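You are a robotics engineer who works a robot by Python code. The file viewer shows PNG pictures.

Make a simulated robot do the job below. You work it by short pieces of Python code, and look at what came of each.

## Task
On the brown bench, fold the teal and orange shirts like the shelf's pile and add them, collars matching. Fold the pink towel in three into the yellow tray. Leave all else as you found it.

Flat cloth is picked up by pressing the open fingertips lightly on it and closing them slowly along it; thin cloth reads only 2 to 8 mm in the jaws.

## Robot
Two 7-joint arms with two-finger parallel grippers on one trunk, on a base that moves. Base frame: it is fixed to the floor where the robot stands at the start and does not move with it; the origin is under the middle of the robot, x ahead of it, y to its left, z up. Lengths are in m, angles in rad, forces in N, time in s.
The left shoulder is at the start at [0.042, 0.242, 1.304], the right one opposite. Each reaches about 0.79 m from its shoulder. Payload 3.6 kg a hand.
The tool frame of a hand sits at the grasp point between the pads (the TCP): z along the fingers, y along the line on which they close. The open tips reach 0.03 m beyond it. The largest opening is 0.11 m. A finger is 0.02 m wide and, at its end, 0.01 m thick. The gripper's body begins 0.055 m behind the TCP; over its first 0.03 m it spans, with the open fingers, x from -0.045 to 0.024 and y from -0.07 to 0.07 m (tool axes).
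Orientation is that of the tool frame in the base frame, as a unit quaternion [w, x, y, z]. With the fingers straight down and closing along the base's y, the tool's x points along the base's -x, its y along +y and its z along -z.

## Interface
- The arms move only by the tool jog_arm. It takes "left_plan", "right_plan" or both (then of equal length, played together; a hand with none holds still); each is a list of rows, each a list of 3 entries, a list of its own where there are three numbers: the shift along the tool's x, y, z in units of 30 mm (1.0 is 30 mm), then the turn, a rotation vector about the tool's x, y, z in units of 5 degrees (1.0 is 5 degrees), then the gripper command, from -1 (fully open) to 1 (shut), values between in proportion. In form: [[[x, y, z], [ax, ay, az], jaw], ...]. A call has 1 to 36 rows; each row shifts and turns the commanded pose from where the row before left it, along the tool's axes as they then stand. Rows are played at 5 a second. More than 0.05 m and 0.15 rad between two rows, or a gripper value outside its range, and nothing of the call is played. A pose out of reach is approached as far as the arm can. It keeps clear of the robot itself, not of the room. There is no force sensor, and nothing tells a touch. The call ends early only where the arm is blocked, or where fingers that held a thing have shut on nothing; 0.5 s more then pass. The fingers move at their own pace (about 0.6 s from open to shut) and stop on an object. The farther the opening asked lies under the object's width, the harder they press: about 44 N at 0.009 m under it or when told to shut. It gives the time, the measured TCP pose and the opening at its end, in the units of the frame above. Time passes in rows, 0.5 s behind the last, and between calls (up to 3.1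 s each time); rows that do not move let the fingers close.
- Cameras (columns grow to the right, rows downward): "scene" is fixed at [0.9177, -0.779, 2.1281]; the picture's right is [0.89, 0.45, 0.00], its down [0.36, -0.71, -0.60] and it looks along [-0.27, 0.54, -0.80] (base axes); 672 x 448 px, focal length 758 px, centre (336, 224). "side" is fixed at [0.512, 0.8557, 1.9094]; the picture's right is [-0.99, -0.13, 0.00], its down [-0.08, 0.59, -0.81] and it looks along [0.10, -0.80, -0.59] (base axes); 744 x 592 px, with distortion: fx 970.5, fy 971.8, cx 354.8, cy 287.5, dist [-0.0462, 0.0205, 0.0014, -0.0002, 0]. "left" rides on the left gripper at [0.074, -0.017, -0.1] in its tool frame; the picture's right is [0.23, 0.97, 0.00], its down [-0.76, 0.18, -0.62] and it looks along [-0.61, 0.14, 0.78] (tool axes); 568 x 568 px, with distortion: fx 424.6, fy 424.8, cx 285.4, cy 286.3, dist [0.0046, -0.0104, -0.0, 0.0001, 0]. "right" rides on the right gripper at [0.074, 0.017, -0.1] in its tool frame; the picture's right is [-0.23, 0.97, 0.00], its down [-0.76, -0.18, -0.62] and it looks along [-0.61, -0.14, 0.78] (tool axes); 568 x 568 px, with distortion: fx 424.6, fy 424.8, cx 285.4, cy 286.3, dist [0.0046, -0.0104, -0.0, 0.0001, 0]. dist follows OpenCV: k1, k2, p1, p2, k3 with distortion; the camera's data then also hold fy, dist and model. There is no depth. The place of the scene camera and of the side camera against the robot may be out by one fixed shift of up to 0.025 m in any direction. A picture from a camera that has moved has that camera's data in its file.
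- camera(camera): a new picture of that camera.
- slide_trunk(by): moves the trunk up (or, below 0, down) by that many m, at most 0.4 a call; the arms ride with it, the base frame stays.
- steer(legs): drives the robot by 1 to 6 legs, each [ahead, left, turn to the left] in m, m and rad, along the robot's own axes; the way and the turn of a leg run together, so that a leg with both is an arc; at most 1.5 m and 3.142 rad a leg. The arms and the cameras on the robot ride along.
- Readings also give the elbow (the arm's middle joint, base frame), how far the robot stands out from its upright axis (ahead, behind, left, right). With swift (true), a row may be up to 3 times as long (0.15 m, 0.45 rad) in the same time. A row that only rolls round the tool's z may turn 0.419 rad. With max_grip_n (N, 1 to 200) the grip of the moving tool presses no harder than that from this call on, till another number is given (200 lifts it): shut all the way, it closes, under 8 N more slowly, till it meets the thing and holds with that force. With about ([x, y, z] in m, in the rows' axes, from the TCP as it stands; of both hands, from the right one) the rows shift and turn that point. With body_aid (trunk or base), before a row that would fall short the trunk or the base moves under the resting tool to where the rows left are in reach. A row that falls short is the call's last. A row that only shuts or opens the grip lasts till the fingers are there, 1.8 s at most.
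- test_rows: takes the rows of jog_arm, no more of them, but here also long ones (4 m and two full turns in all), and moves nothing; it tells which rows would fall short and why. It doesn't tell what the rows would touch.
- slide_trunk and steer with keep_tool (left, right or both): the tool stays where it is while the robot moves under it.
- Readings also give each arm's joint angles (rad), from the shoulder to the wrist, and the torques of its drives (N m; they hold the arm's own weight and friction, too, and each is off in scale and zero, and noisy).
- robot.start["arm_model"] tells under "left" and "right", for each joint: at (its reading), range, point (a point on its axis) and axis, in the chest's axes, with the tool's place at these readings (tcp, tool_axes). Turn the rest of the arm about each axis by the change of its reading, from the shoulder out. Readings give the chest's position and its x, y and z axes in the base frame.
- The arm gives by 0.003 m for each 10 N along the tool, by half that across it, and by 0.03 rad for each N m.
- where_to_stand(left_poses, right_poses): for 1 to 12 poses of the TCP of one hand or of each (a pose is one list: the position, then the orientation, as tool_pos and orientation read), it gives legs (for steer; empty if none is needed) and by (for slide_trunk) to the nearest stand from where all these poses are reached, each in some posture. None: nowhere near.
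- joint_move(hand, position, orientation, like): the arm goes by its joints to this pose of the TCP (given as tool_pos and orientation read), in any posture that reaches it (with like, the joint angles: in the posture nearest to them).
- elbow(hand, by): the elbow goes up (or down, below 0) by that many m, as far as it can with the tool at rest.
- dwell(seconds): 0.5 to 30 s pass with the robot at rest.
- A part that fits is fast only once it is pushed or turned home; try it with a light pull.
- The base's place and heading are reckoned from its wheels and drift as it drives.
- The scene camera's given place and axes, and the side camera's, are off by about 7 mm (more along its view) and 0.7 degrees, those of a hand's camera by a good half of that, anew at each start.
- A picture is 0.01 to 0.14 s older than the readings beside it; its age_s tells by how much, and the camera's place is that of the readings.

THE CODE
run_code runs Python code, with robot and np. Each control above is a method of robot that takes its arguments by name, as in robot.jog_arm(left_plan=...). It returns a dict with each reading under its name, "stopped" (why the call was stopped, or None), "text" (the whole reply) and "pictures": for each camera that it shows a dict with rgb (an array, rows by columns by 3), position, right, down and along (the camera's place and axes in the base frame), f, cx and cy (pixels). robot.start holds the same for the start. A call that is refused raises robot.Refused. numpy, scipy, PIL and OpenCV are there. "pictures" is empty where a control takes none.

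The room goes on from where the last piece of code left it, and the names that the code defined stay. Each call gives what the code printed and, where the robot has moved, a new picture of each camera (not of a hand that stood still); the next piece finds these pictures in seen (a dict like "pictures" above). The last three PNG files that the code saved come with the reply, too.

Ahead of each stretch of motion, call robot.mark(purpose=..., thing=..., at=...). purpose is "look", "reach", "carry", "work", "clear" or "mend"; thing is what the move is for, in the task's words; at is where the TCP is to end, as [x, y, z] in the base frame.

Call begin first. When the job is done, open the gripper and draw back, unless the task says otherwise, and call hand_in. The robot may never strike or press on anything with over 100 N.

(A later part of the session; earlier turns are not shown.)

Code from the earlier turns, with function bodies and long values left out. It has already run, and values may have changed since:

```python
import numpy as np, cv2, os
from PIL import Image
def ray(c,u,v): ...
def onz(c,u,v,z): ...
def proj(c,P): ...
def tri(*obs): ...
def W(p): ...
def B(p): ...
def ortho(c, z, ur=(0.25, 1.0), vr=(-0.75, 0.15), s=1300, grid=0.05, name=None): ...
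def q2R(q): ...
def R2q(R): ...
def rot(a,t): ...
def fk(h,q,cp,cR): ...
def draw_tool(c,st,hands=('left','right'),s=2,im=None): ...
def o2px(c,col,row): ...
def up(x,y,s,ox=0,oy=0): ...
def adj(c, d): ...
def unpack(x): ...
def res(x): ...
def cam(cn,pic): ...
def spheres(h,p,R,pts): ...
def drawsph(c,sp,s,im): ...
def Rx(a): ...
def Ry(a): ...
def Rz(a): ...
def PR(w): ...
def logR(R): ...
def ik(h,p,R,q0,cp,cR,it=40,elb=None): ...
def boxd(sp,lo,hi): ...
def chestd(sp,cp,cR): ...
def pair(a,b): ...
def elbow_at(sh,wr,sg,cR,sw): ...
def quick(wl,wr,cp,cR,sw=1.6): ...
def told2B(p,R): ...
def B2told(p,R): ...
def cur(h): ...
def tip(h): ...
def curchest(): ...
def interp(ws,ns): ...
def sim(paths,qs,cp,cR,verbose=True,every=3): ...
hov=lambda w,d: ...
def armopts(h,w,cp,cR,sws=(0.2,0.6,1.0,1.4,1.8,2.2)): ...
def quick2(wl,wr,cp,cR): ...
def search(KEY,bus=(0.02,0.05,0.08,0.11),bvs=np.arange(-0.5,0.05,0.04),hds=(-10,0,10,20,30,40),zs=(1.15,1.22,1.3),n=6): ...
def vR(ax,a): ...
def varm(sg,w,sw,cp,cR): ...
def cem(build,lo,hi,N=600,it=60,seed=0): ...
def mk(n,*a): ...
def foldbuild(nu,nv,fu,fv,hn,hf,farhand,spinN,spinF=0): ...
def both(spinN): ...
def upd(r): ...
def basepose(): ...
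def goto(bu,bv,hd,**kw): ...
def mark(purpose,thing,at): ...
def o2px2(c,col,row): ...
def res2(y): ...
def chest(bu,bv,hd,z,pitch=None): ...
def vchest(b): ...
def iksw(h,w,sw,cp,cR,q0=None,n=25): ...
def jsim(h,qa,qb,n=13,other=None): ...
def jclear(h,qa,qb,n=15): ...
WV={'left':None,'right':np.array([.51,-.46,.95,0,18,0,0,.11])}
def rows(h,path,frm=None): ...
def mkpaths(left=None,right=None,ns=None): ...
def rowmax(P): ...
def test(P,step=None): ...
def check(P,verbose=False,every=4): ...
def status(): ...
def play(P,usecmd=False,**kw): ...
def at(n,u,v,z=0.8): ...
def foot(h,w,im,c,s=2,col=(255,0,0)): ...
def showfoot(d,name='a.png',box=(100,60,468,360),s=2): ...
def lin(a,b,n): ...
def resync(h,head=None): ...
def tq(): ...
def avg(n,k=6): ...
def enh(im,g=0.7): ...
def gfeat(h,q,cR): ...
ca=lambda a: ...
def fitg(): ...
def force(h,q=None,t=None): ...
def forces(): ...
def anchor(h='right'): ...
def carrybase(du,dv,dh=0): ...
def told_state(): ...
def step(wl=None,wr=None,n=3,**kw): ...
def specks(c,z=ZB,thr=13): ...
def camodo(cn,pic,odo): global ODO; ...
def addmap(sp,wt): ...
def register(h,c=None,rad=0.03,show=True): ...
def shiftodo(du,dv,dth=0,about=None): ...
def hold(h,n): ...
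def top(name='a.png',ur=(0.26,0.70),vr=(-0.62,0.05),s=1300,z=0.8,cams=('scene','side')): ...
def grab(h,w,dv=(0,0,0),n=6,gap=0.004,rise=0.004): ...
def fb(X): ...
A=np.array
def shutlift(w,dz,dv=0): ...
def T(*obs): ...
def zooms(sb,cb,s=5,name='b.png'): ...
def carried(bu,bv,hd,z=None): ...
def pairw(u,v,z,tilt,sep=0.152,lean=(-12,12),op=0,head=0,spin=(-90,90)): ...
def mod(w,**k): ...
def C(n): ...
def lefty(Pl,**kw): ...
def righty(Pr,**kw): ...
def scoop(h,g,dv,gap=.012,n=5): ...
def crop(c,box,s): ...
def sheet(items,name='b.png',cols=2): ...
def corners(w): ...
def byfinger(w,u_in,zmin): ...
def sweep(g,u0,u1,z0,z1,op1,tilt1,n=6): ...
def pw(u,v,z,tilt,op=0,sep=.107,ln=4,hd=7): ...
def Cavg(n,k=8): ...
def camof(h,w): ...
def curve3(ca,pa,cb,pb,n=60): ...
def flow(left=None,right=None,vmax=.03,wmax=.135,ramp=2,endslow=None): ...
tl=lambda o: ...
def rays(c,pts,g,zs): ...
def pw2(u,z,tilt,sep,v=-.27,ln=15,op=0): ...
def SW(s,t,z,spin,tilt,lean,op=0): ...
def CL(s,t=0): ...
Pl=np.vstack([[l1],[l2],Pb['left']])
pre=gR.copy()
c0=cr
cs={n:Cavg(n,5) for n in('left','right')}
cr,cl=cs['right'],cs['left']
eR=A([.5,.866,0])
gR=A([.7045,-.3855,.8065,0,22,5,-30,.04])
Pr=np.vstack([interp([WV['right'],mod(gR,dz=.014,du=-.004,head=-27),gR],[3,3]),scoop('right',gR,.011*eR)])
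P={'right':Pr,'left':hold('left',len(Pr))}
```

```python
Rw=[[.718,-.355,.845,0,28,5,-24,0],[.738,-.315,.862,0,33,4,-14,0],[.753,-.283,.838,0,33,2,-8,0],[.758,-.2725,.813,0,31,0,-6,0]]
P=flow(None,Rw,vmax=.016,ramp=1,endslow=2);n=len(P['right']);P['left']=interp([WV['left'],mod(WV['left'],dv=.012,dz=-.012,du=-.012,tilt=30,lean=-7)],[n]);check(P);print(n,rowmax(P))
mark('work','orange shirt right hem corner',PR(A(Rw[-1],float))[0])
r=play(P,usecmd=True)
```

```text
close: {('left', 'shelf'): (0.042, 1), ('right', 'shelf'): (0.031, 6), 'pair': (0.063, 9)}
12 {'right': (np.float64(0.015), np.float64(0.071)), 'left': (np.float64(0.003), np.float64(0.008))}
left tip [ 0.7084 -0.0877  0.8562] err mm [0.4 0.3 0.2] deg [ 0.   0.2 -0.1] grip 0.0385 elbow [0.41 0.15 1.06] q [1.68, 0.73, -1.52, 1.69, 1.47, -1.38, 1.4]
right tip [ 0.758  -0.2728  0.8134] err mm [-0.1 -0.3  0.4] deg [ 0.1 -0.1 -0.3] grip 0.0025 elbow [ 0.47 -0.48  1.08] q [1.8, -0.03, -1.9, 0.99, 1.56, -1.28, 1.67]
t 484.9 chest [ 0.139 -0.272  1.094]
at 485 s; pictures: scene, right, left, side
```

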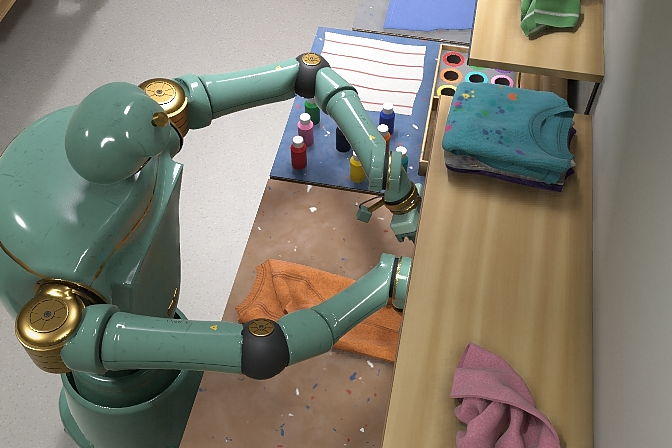

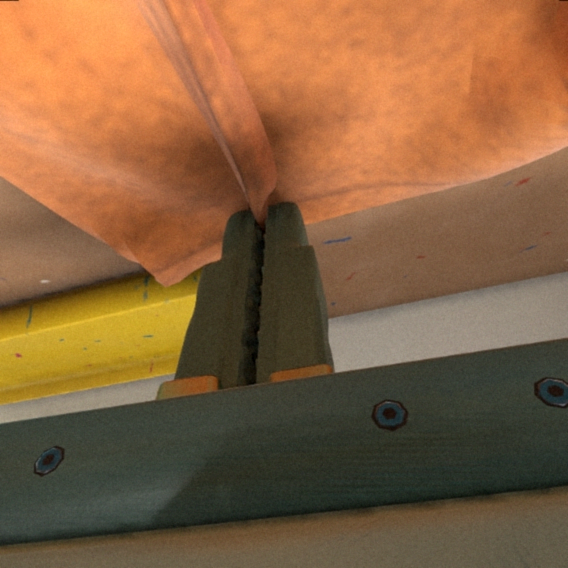

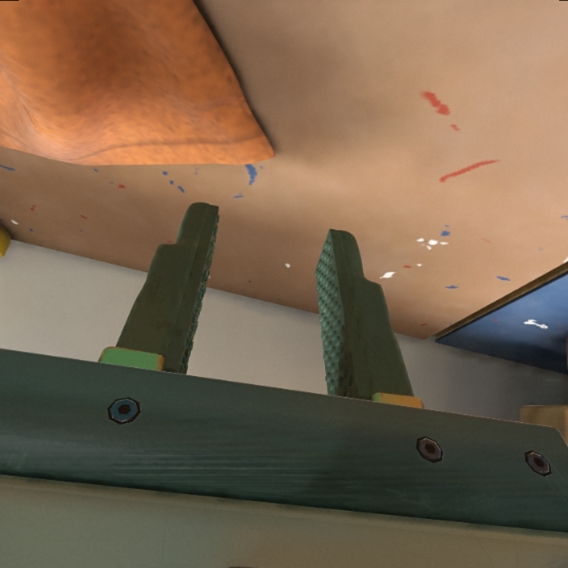

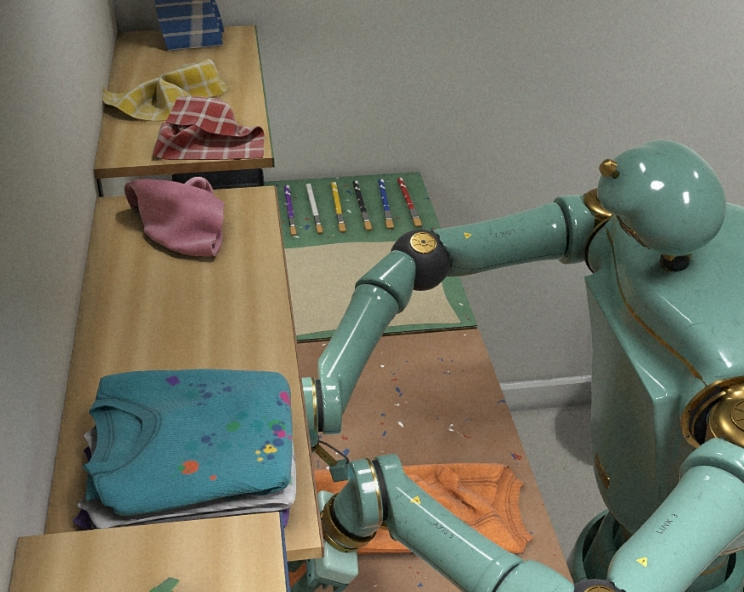

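```python
cr,cl=Cavg('right',3),Cavg('left',3)
for nm,pt in(('fold',(0,178)),('fold',(80,226)),('fold',(130,257)),('fold end',(166,286)),('hem',(330,218)),('hem',(450,187))):
    print(nm,[B(onz(cr,*pt,z)).round(3).tolist() for z in(.8,.808,.815)])
print('L corner',T((cl,274,154),(cs['left'],301,118)),T((cl,260,127),(cs['left'],290,94)))
for nm,pt in(('corner',(274,154)),('stitch',(260,127)),('e',(235,75)),('e',(200,10))):
    print(nm,[B(onz(cl,*pt,z)).round(3).tolist() for z in(.799,.805)])
eL=A([.42,-.906,0]);gL=A([.7195,-.1025,.8041,0,23,-3,25,.04]);gL[:3]+=.008*eL
showfoot({'left':gL},'d.png',box=(100,0,400,240),s=3)
```

```text
fold [[0.71, -0.338, 0.8], [0.703, -0.328, 0.808], [0.696, -0.32, 0.815]]
fold [[0.742, -0.338, 0.8], [0.732, -0.328, 0.808], [0.723, -0.32, 0.815]]
fold [[0.772, -0.339, 0.8], [0.759, -0.329, 0.808], [0.747, -0.321, 0.815]]
fold end [[0.808, -0.344, 0.8], [0.791, -0.334, 0.808], [0.777, -0.325, 0.815]]
hem [[0.784, -0.254, 0.8], [0.769, -0.252, 0.808], [0.757, -0.251, 0.815]]
hem [[0.784, -0.207, 0.8], [0.77, -0.21, 0.808], [0.757, -0.213, 0.815]]
L corner (array([ 0.741, -0.097,  0.792]), [0.0009, 0.0009]) (array([ 0.72 , -0.104,  0.799]), [0.0019, 0.0019])
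corner [[0.732, -0.097, 0.799], [0.725, -0.096, 0.805]]
stitch [[0.717, -0.105, 0.799], [0.71, -0.104, 0.805]]
e [[0.693, -0.116, 0.799], [0.688, -0.115, 0.805]]
e [[0.671, -0.129, 0.799], [0.666, -0.127, 0.805]]
at 485 s; pictures: d.png
```

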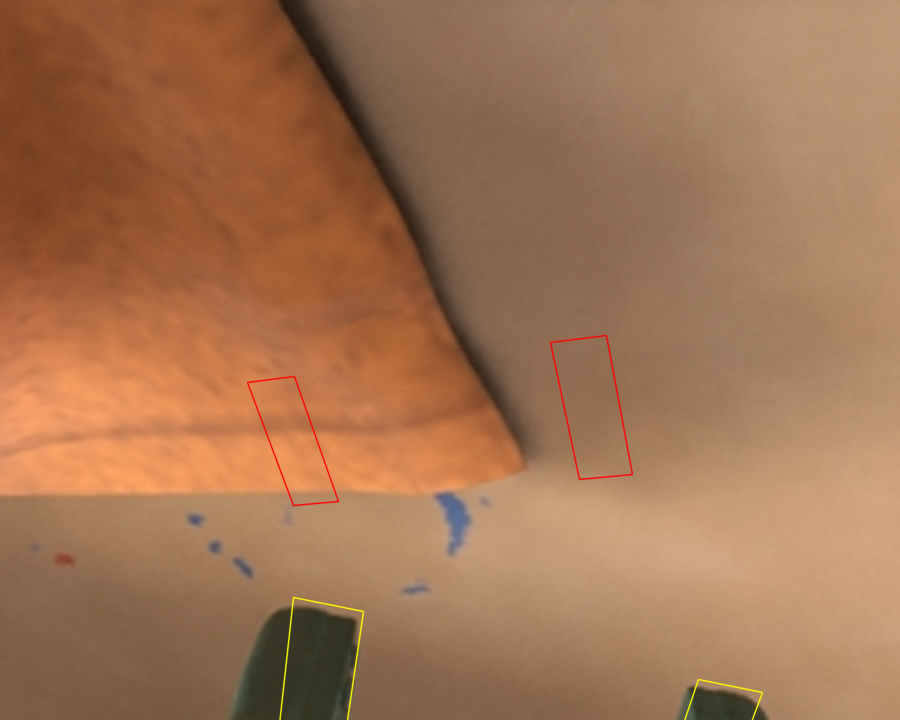

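```python
gL=A([.716,-.1045,.8033,0,23,-2,25,.04]);gL[:3]+=.008*eL
wr=WV['right'].copy()
r1=mod(wr,op=.016,dz=-.001);r2=mod(r1,dv=.008,dz=.004,op=.02)
keep=dict(WV);WV['right']=r2
Rw=[mod(r2,dv=.006,dz=.025,du=-.012,op=.024),[.66,-.31,.875,15,25,4,-6,.032],[.47,-.325,.885,86,7,9,-6,.04]]
Pb=flow(None,Rw,vmax=.025,ramp=1,endslow=2)['right'];WV.update(keep)
Pr=np.vstack([[r1],[r2],Pb]);n=len(Pr)
Pl=np.vstack([hold('left',n-10),interp([WV['left'],mod(gL,dz=.018,du=-.006,head=21,tilt=24),gL],[7,3])])
Pl=np.vstack([Pl,scoop('left',gL,.011*eL)]);Pr=np.vstack([Pr,[Pr[-1]]*(len(Pl)-n)])
P={'left':Pl,'right':Pr};check(P,True,7);print(len(Pl),rowmax(P))
```

```text
0  l q[ 1.7  0.7 -1.5  1.7  1.5 -1.4  1.4] e0.000 el[0.41 0.15 1.06] d0.44 r q[ 1.8 -0.  -1.9  1.   1.6 -1.3  1.7] e0.000 el[ 0.47 -0.48  1.08] d0.56
7  l q[ 1.7  0.7 -1.5  1.7  1.5 -1.4  1.4] e0.000 el[0.41 0.15 1.06] d0.44 r q[ 2.   0.3 -1.9  1.6  1.7 -1.4  1.7] e0.000 el[ 0.46 -0.57  1.14] d0.46
14  l q[ 1.7  0.5 -1.6  1.5  1.5 -1.6  1.9] e0.000 el[0.44 0.09 1.06] d0.48 r q[ 2.   0.5 -1.8  2.1  1.9 -1.5  1.1] e0.000 el[ 0.44 -0.63  1.15] d0.35
21  l q[ 1.7  0.4 -1.6  1.4  1.5 -1.6  2. ] e0.000 el[0.45 0.07 1.05] d0.50 r q[ 2.   0.5 -1.7  2.2  2.  -1.5  0.8] e0.000 el[ 0.44 -0.64  1.14] d0.32
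26  l q[ 1.7  0.4 -1.6  1.3  1.6 -1.6  2. ] e0.000 el[0.45 0.06 1.05] d0.51 r q[ 2.   0.5 -1.7  2.2  2.  -1.5  0.8] e0.000 el[ 0.44 -0.64  1.14] d0.32
close: {('left', 'shelf'): (0.044, 14), 'pair': (0.038, 3), ('right', 'shelf'): (0.035, 4)}
27 {'left': (np.float64(0.009), np.float64(0.086)), 'right': (np.float64(0.024), np.float64(0.131))}
at 485 s; pictures: none, as the robot has not moved
```

```python
mark('reach','orange shirt left hem corner',PR(gL)[0])
r=play(P,usecmd=True);forces()
```

```text
left tip [ 0.725  -0.1213  0.8043] err mm [ 1.   0.5 -0.2] deg [-0.2  0.   0. ] grip 0.0022 elbow [0.45 0.06 1.05] q [1.67, 0.41, -1.61, 1.34, 1.54, -1.61, 1.94]
right tip [ 0.4699 -0.3249  0.8847] err mm [-0.2  0.  -0.3] deg [ 0.2 -0.1  0. ] grip 0.0403 elbow [ 0.44 -0.64  1.14] q [2.02, 0.51, -1.74, 2.21, 1.96, -1.53, 0.76]
t 491.2 chest [ 0.139 -0.272  1.095]
F left [-2.4  0.2  0.3] right [ 0.4 -0.7 -0.8]
at 491 s; pictures: scene, right, left, side
```

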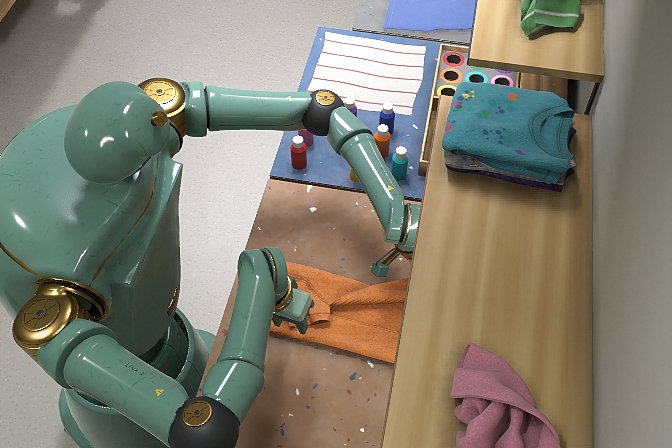

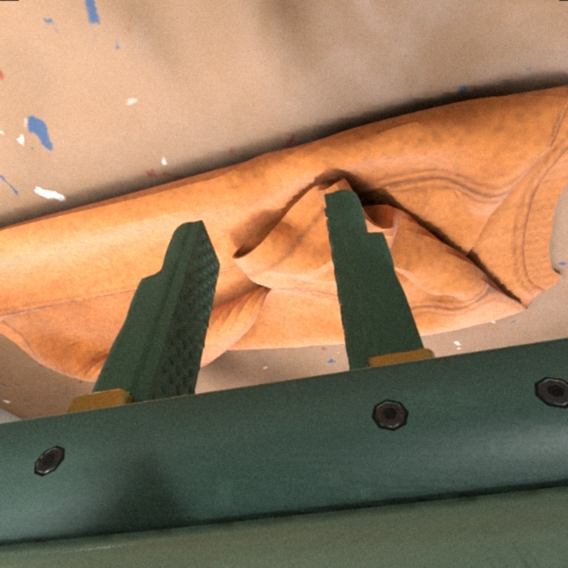

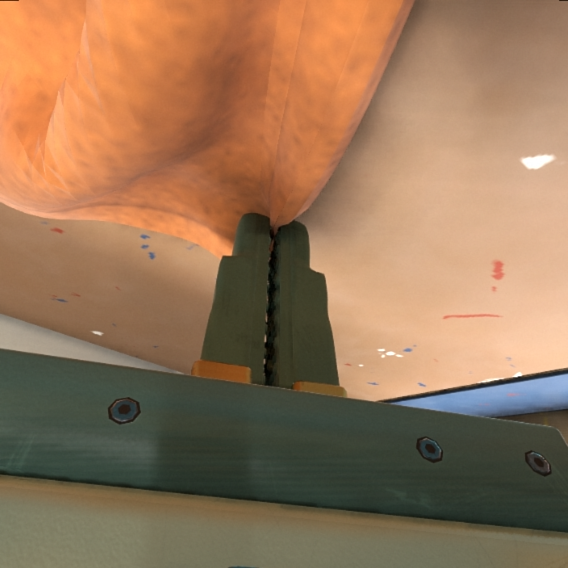

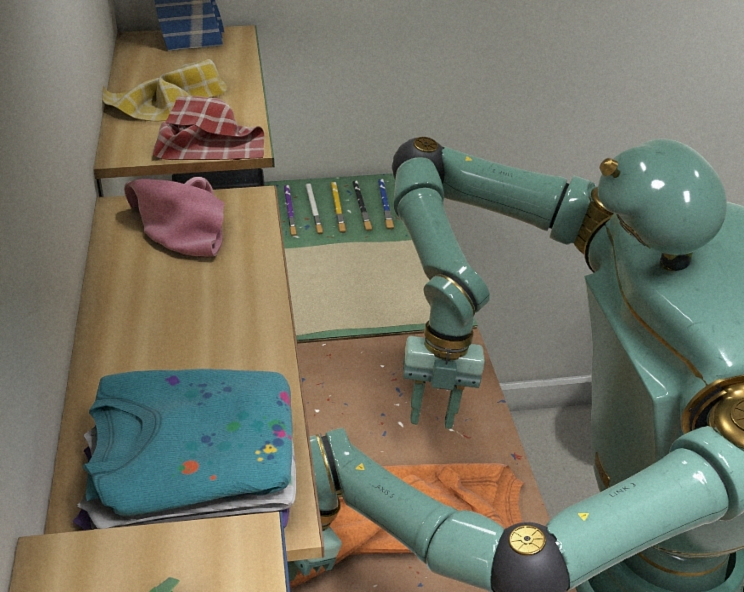

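```python
Lw=[[.728,-.135,.842,0,29,-3,20,0],[.745,-.178,.862,0,34,-2,8,0],[.759,-.212,.838,0,33,-1,-2,0],[.764,-.2235,.813,0,31,0,-5,0]]
P=flow(Lw,None,vmax=.016,ramp=1,endslow=2);n=len(P['left']);P['right']=hold('right',n);check(P);print(n,rowmax(P))
mark('work','orange shirt left hem corner',PR(A(Lw[-1],float))[0])
r=play(P,usecmd=True)
```

```text
close: {('left', 'shelf'): (0.03, 6)}
12 {'left': (np.float64(0.015), np.float64(0.073)), 'right': (np.float64(0.0), np.float64(0.004))}
left tip [ 0.7645 -0.2229  0.8132] err mm [0.4 0.6 0.2] deg [-0.2 -0.2  0.2] grip 0.0022 elbow [0.47 0.01 1.04] q [1.64, 0.22, -1.58, 1.18, 1.36, -1.35, 1.39]
right tip [ 0.4699 -0.3249  0.8847] err mm [-0.2  0.  -0.3] deg [ 0.2 -0.1  0. ] grip 0.0403 elbow [ 0.44 -0.64  1.14] q [2.02, 0.51, -1.74, 2.21, 1.96, -1.53, 0.76]
t 494.0 chest [ 0.139 -0.272  1.094]
at 494 s; pictures: scene, left, side
```

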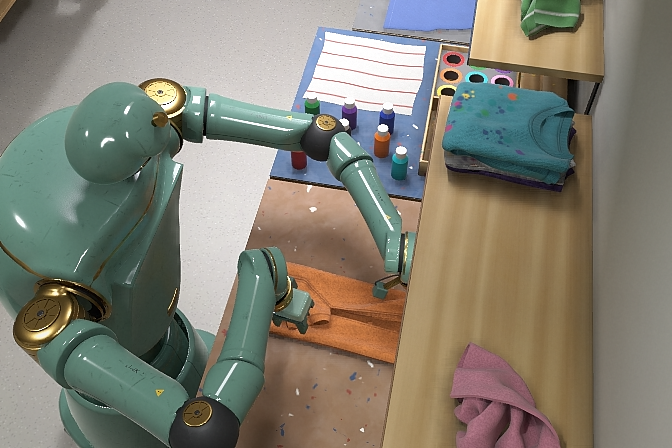

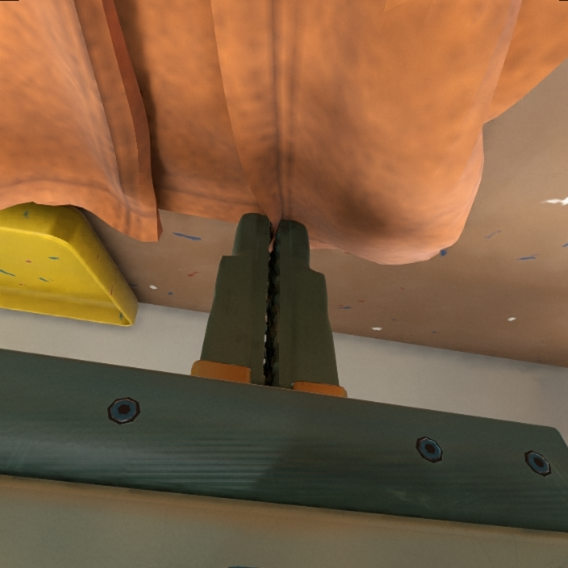

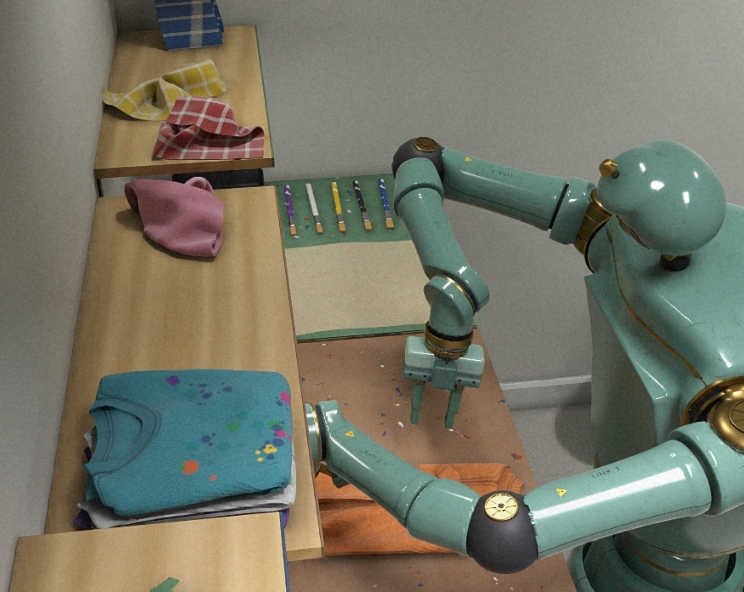

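```python
cl=Cavg('left',6)
for nm,pt in(('low',(568,60)),('low',(487,122)),('hump',(520,5)),('hump',(484,150)),('hump',(460,238)),('hump',(390,264)),('R flap edge',(158,238)),('R flap edge',(130,50)),('base hem',(200,215))):
    print(nm,[B(onz(cl,*pt,z)).round(3).tolist() for z in(.8,.812,.825)])
sheet([(cl,(250,0,568,290),3),(Cavg('side',6),(300,450,480,580),5.3)],'e.png',2)
top('d.png',ur=(.45,.70),vr=(-.40,-.08),s=2800)
```

```text
low [[0.686, -0.167, 0.8], [0.678, -0.175, 0.812], [0.668, -0.184, 0.825]]
low [[0.707, -0.173, 0.8], [0.695, -0.18, 0.812], [0.683, -0.188, 0.825]]
hump [[0.678, -0.183, 0.8], [0.67, -0.189, 0.812], [0.662, -0.195, 0.825]]
hump [[0.717, -0.169, 0.8], [0.704, -0.176, 0.812], [0.69, -0.185, 0.825]]
hump [[0.764, -0.151, 0.8], [0.745, -0.162, 0.812], [0.723, -0.173, 0.825]]
hump [[0.796, -0.168, 0.8], [0.772, -0.176, 0.812], [0.746, -0.185, 0.825]]
R flap edge [[0.808, -0.275, 0.8], [0.782, -0.267, 0.812], [0.754, -0.26, 0.825]]
R flap edge [[0.705, -0.264, 0.8], [0.693, -0.258, 0.812], [0.681, -0.252, 0.825]]
base hem [[0.779, -0.253, 0.8], [0.758, -0.249, 0.812], [0.734, -0.244, 0.825]]
at 495 s; pictures: e.png, d.png
```

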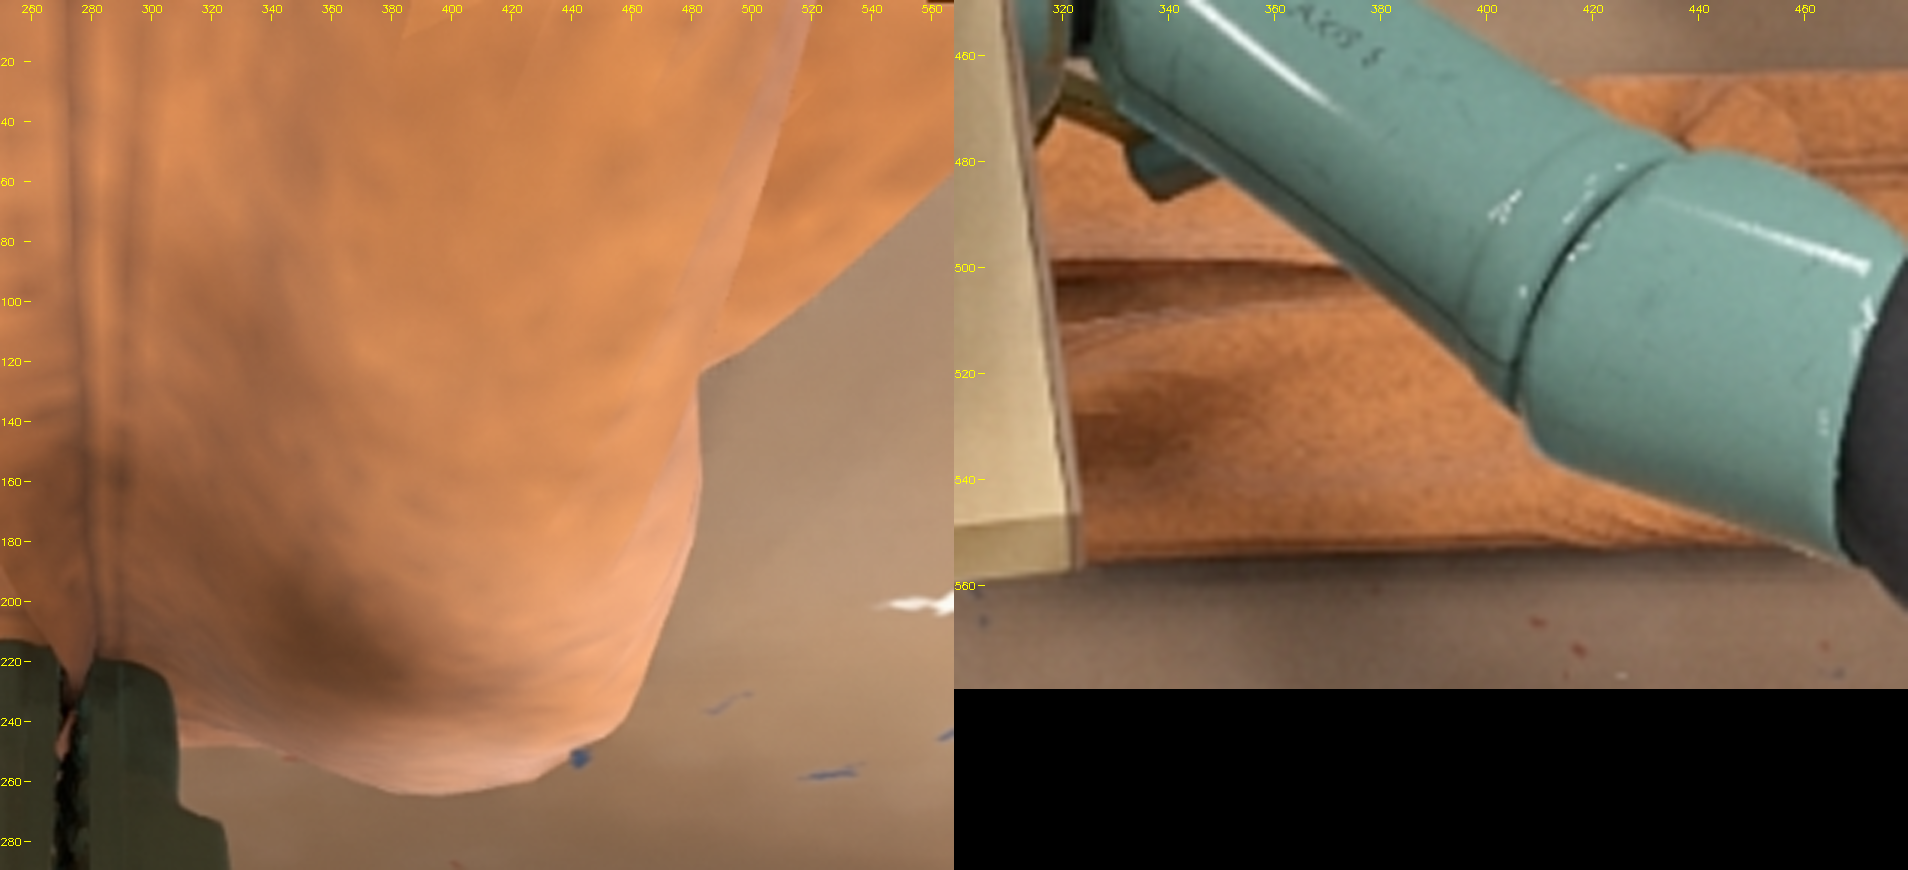

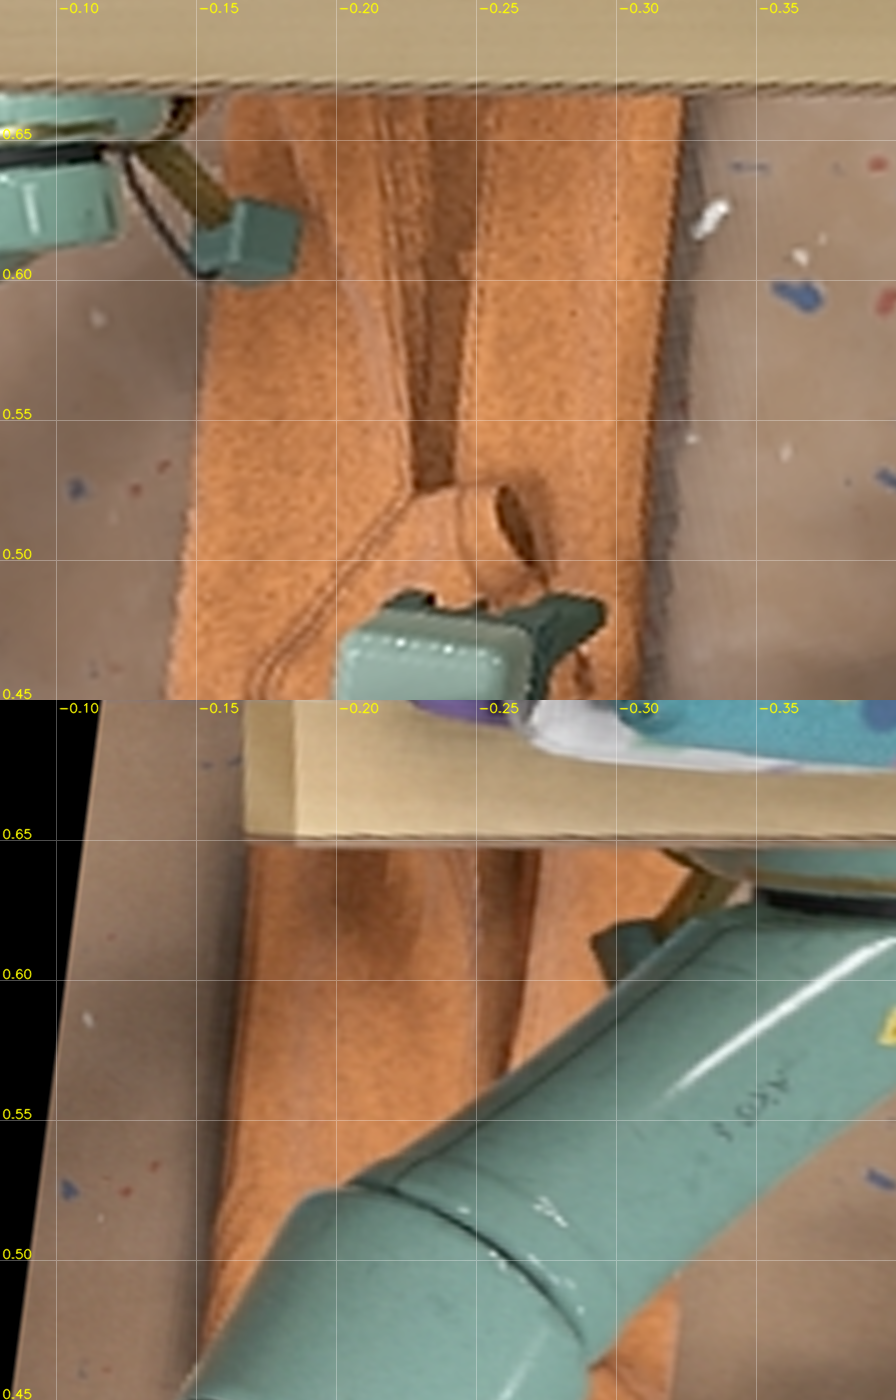

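```python
wl=WV['left'].copy()
l0=mod(wl,dv=-.004,dz=-.003);l1=mod(l0,op=.016);l2=mod(l1,dv=-.007,dz=.004,op=.02)
keep=dict(WV);WV['left']=l2
Lw=[mod(l2,dv=-.005,dz=.025,du=-.012,op=.024),[.66,-.20,.885,-14,26,-4,-5,.032]]
Pb=flow(Lw,None,vmax=.025,ramp=1,endslow=1)['left'];WV.update(keep)
Pl=np.vstack([[l0],[l1],[l2],Pb]);P={'left':Pl,'right':hold('right',len(Pl))};check(P);print(len(Pl),rowmax(P))
mark('clear','orange shirt',PR(Pl[-1])[0])
r=play(P,usecmd=True)
cl=Cavg('left',4);ortho(dict(cl,rgb=enh(cl['rgb'],.9)),.806,ur=(.62,.84),vr=(-.40,-.08),s=2800,name='d.png');
```

```text
close: {('left', 'shelf'): (0.029, 5)}
10 {'left': (np.float64(0.024), np.float64(0.066)), 'right': (np.float64(0.0), np.float64(0.004))}
left tip [ 0.6603 -0.1995  0.8843] err mm [ 0.2  0.6 -0.8] deg [-0.2 -0.2 -0. ] grip 0.0302 elbow [0.45 0.09 1.08] q [1.79, 0.49, -1.56, 1.74, 1.62, -1.59, 1.47]
right tip [ 0.4699 -0.3249  0.8847] err mm [-0.2  0.  -0.3] deg [ 0.2 -0.1  0. ] grip 0.0403 elbow [ 0.44 -0.64  1.14] q [2.02, 0.51, -1.74, 2.21, 1.96, -1.53, 0.76]
t 497.7 chest [ 0.139 -0.272  1.095]
at 498 s; pictures: scene, left, side, d.png
```

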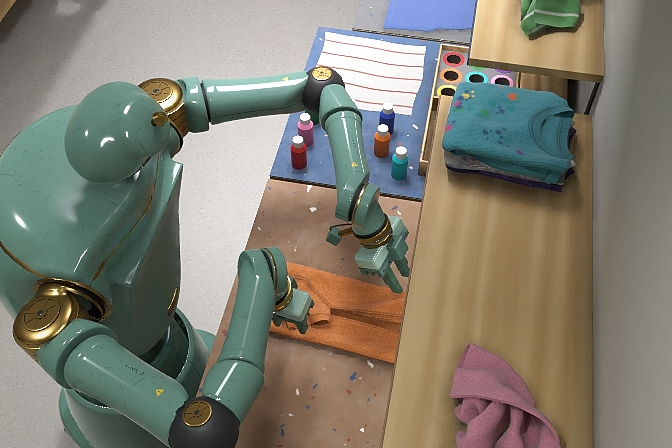

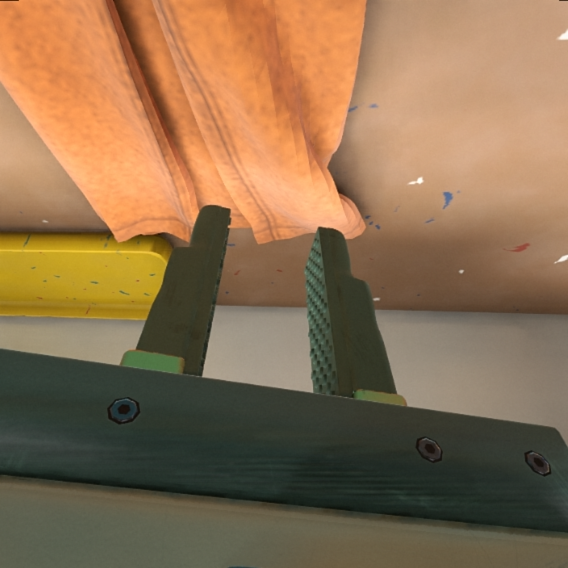

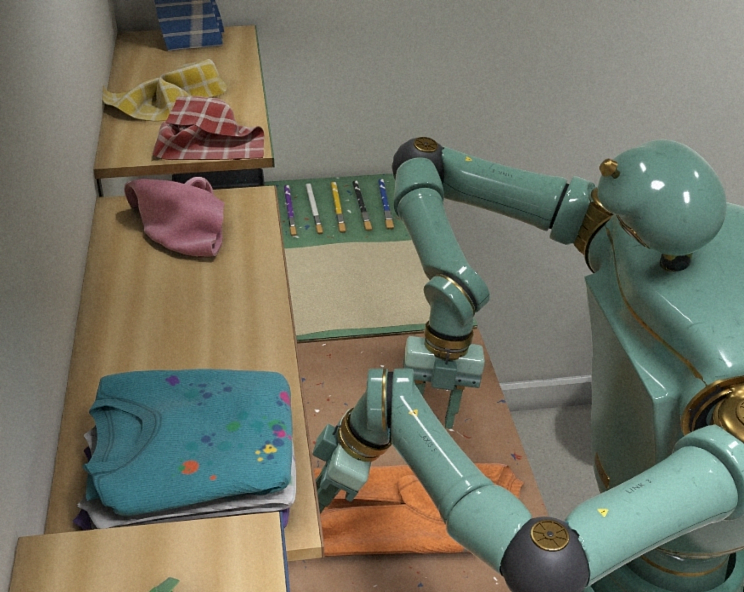

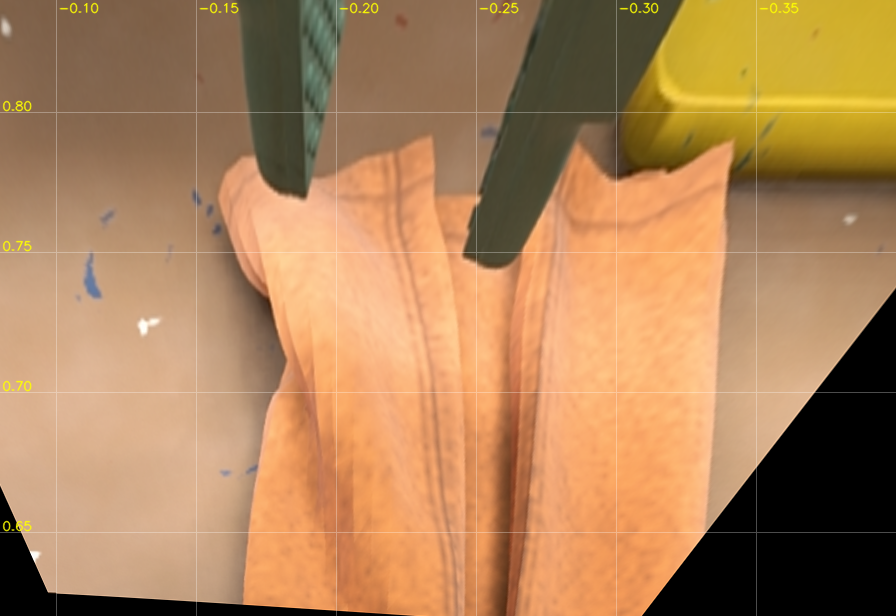

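```python
mark('reach','orange shirt shoulders',[.385,-.215,.88])
r=carrybase(-.045,0,0);resync('left');resync('right')
Lw=[[.50,-.155,.885,-58,14,-7,-7,.04],[.385,-.147,.85,-90,6,-7,-8,.04]]
Rw=[[.40,-.305,.875,88,6,8,-7,.04],[.367,-.287,.85,90,6,7,-8,.04]]
P=flow(Lw,Rw,vmax=.028,ramp=1,endslow=2);check(P,True,5);print(len(P['left']),rowmax(P));test(P)
```

```text
base [ 0.008 -0.271 -0.292]
0  l q[ 1.8  0.5 -1.6  1.8  1.6 -1.6  1.4] e0.000 el[0.4  0.1  1.08] d0.43 r q[ 2.   0.5 -1.7  2.2  2.  -1.5  0.8] e0.000 el[ 0.4  -0.64  1.14] d0.32
5  l q[ 1.8  0.7 -1.5  2.1  1.9 -1.7  0.9] e0.000 el[0.37 0.15 1.09] d0.36 r q[ 2.   0.4 -1.8  2.2  2.  -1.5  0.8] e0.000 el[ 0.4  -0.62  1.14] d0.32
10  l q[ 1.8  0.8 -1.6  2.4  1.9 -1.7  0.5] e0.000 el[0.36 0.17 1.07] d0.28 r q[ 2.   0.3 -1.8  2.3  1.9 -1.5  1. ] e0.000 el[ 0.42 -0.59  1.14] d0.31
12  l q[ 1.7  0.8 -1.6  2.4  1.9 -1.7  0.5] e0.000 el[0.36 0.17 1.07] d0.26 r q[ 2.   0.3 -1.8  2.3  1.9 -1.5  1. ] e0.000 el[ 0.42 -0.58  1.14] d0.30
close: {'pair': (0.052, 12), ('right', 'chest'): (0.047, 12)}
13 {'left': (np.float64(0.026), np.float64(0.123)), 'right': (np.float64(0.01), np.float64(0.006))}
test (step 1): every row is in reach {'left': (np.float64(0.026), np.float64(0.123)), 'right': (np.float64(0.01), np.float64(0.006))}
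at 499 s; pictures: scene, right, left, side
```

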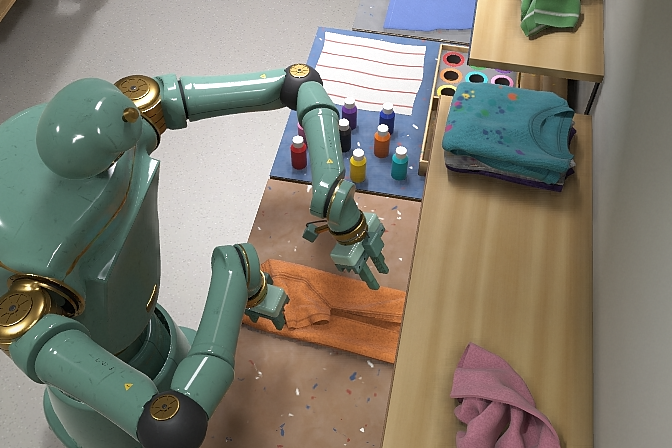

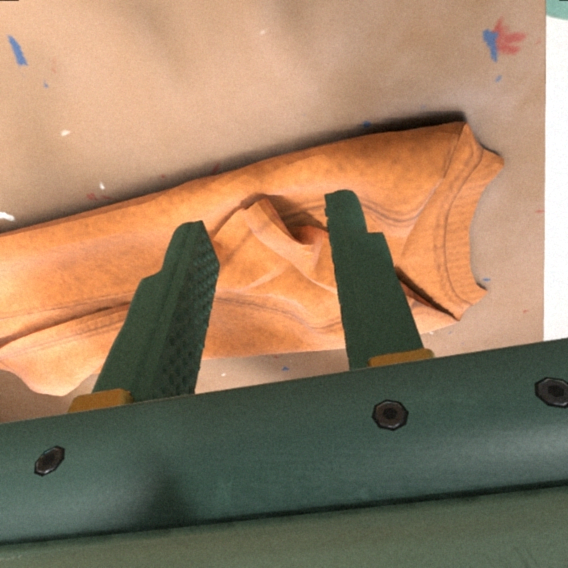

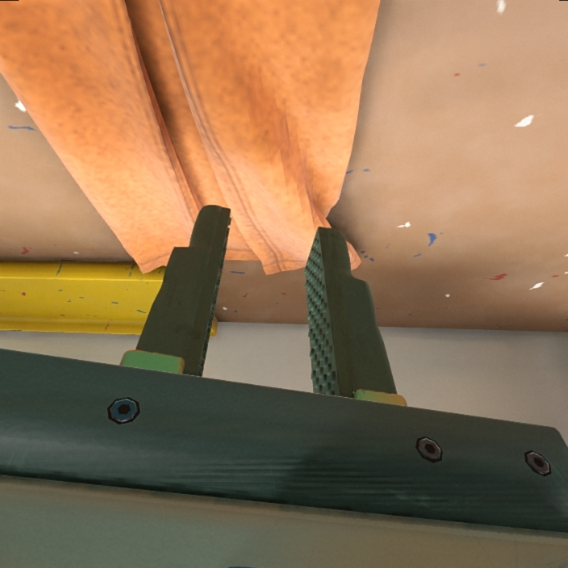

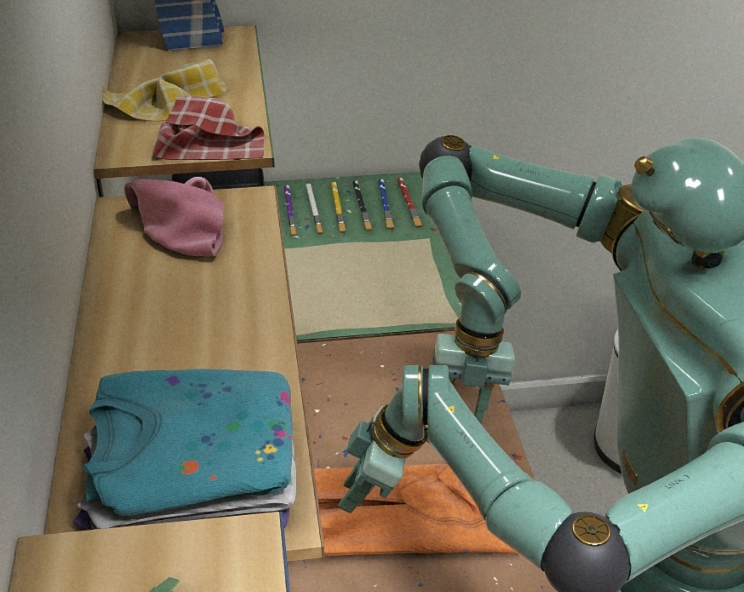

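```python
register('left');register('right')
r=play(P)
cs={n:Cavg(n,4) for n in('left','right')}
register('left');register('right')
ims=[ortho(dict(cs[h],rgb=enh(cs[h]['rgb'],.9)),.803,ur=(.31,.46),vr=(-.33,-.10),s=3800,grid=.02) for h in('left','right')]
Image.fromarray(np.hstack(ims)).save('d.png')
gL=A([.371,-.153,.8026,-90,6,-6,-8,.04]);gR=A([.353,-.280,.8036,90,6,6,-8,.04])
showfoot({'left':gL,'right':gR},'e.png',box=(120,40,450,300),s=2.6 and 3)
```

```text
left n 7 / 13 true-told at tip (u,v,rot,z) [-4.7  2.8 20.6  4.8] sd [2.1 1.2 5.8 1. ] rms 1.78
right n 4 / 8 true-told at tip (u,v,rot,z) [ 0.6 -8.4 15.2  1.2] sd [2.1 3.2 4.7 2.1] rms 1.41
left tip [ 0.3832 -0.147   0.8508] err mm [-2.1 -0.   0.8] deg [ 0.1 -0.4  0.2] grip 0.0382 elbow [0.35 0.17 1.07] q [1.73, 0.8, -1.57, 2.44, 1.92, -1.74, 0.48]
right tip [ 0.3644 -0.2876  0.8513] err mm [-2.7 -0.5  1.3] deg [-0.  -0.1 -0.1] grip 0.0403 elbow [ 0.41 -0.58  1.14] q [2.0, 0.3, -1.81, 2.28, 1.87, -1.51, 1.02]
t 501.6 chest [ 0.095 -0.272  1.095]
left n 4 / 8 true-told at tip (u,v,rot,z) [-1.5 -0.  14.8  2.9] sd [0.7 0.9 3.1 0.6] rms 0.15
right too few specks 1
at 502 s; pictures: scene, right, left, side, d.png, e.png
```

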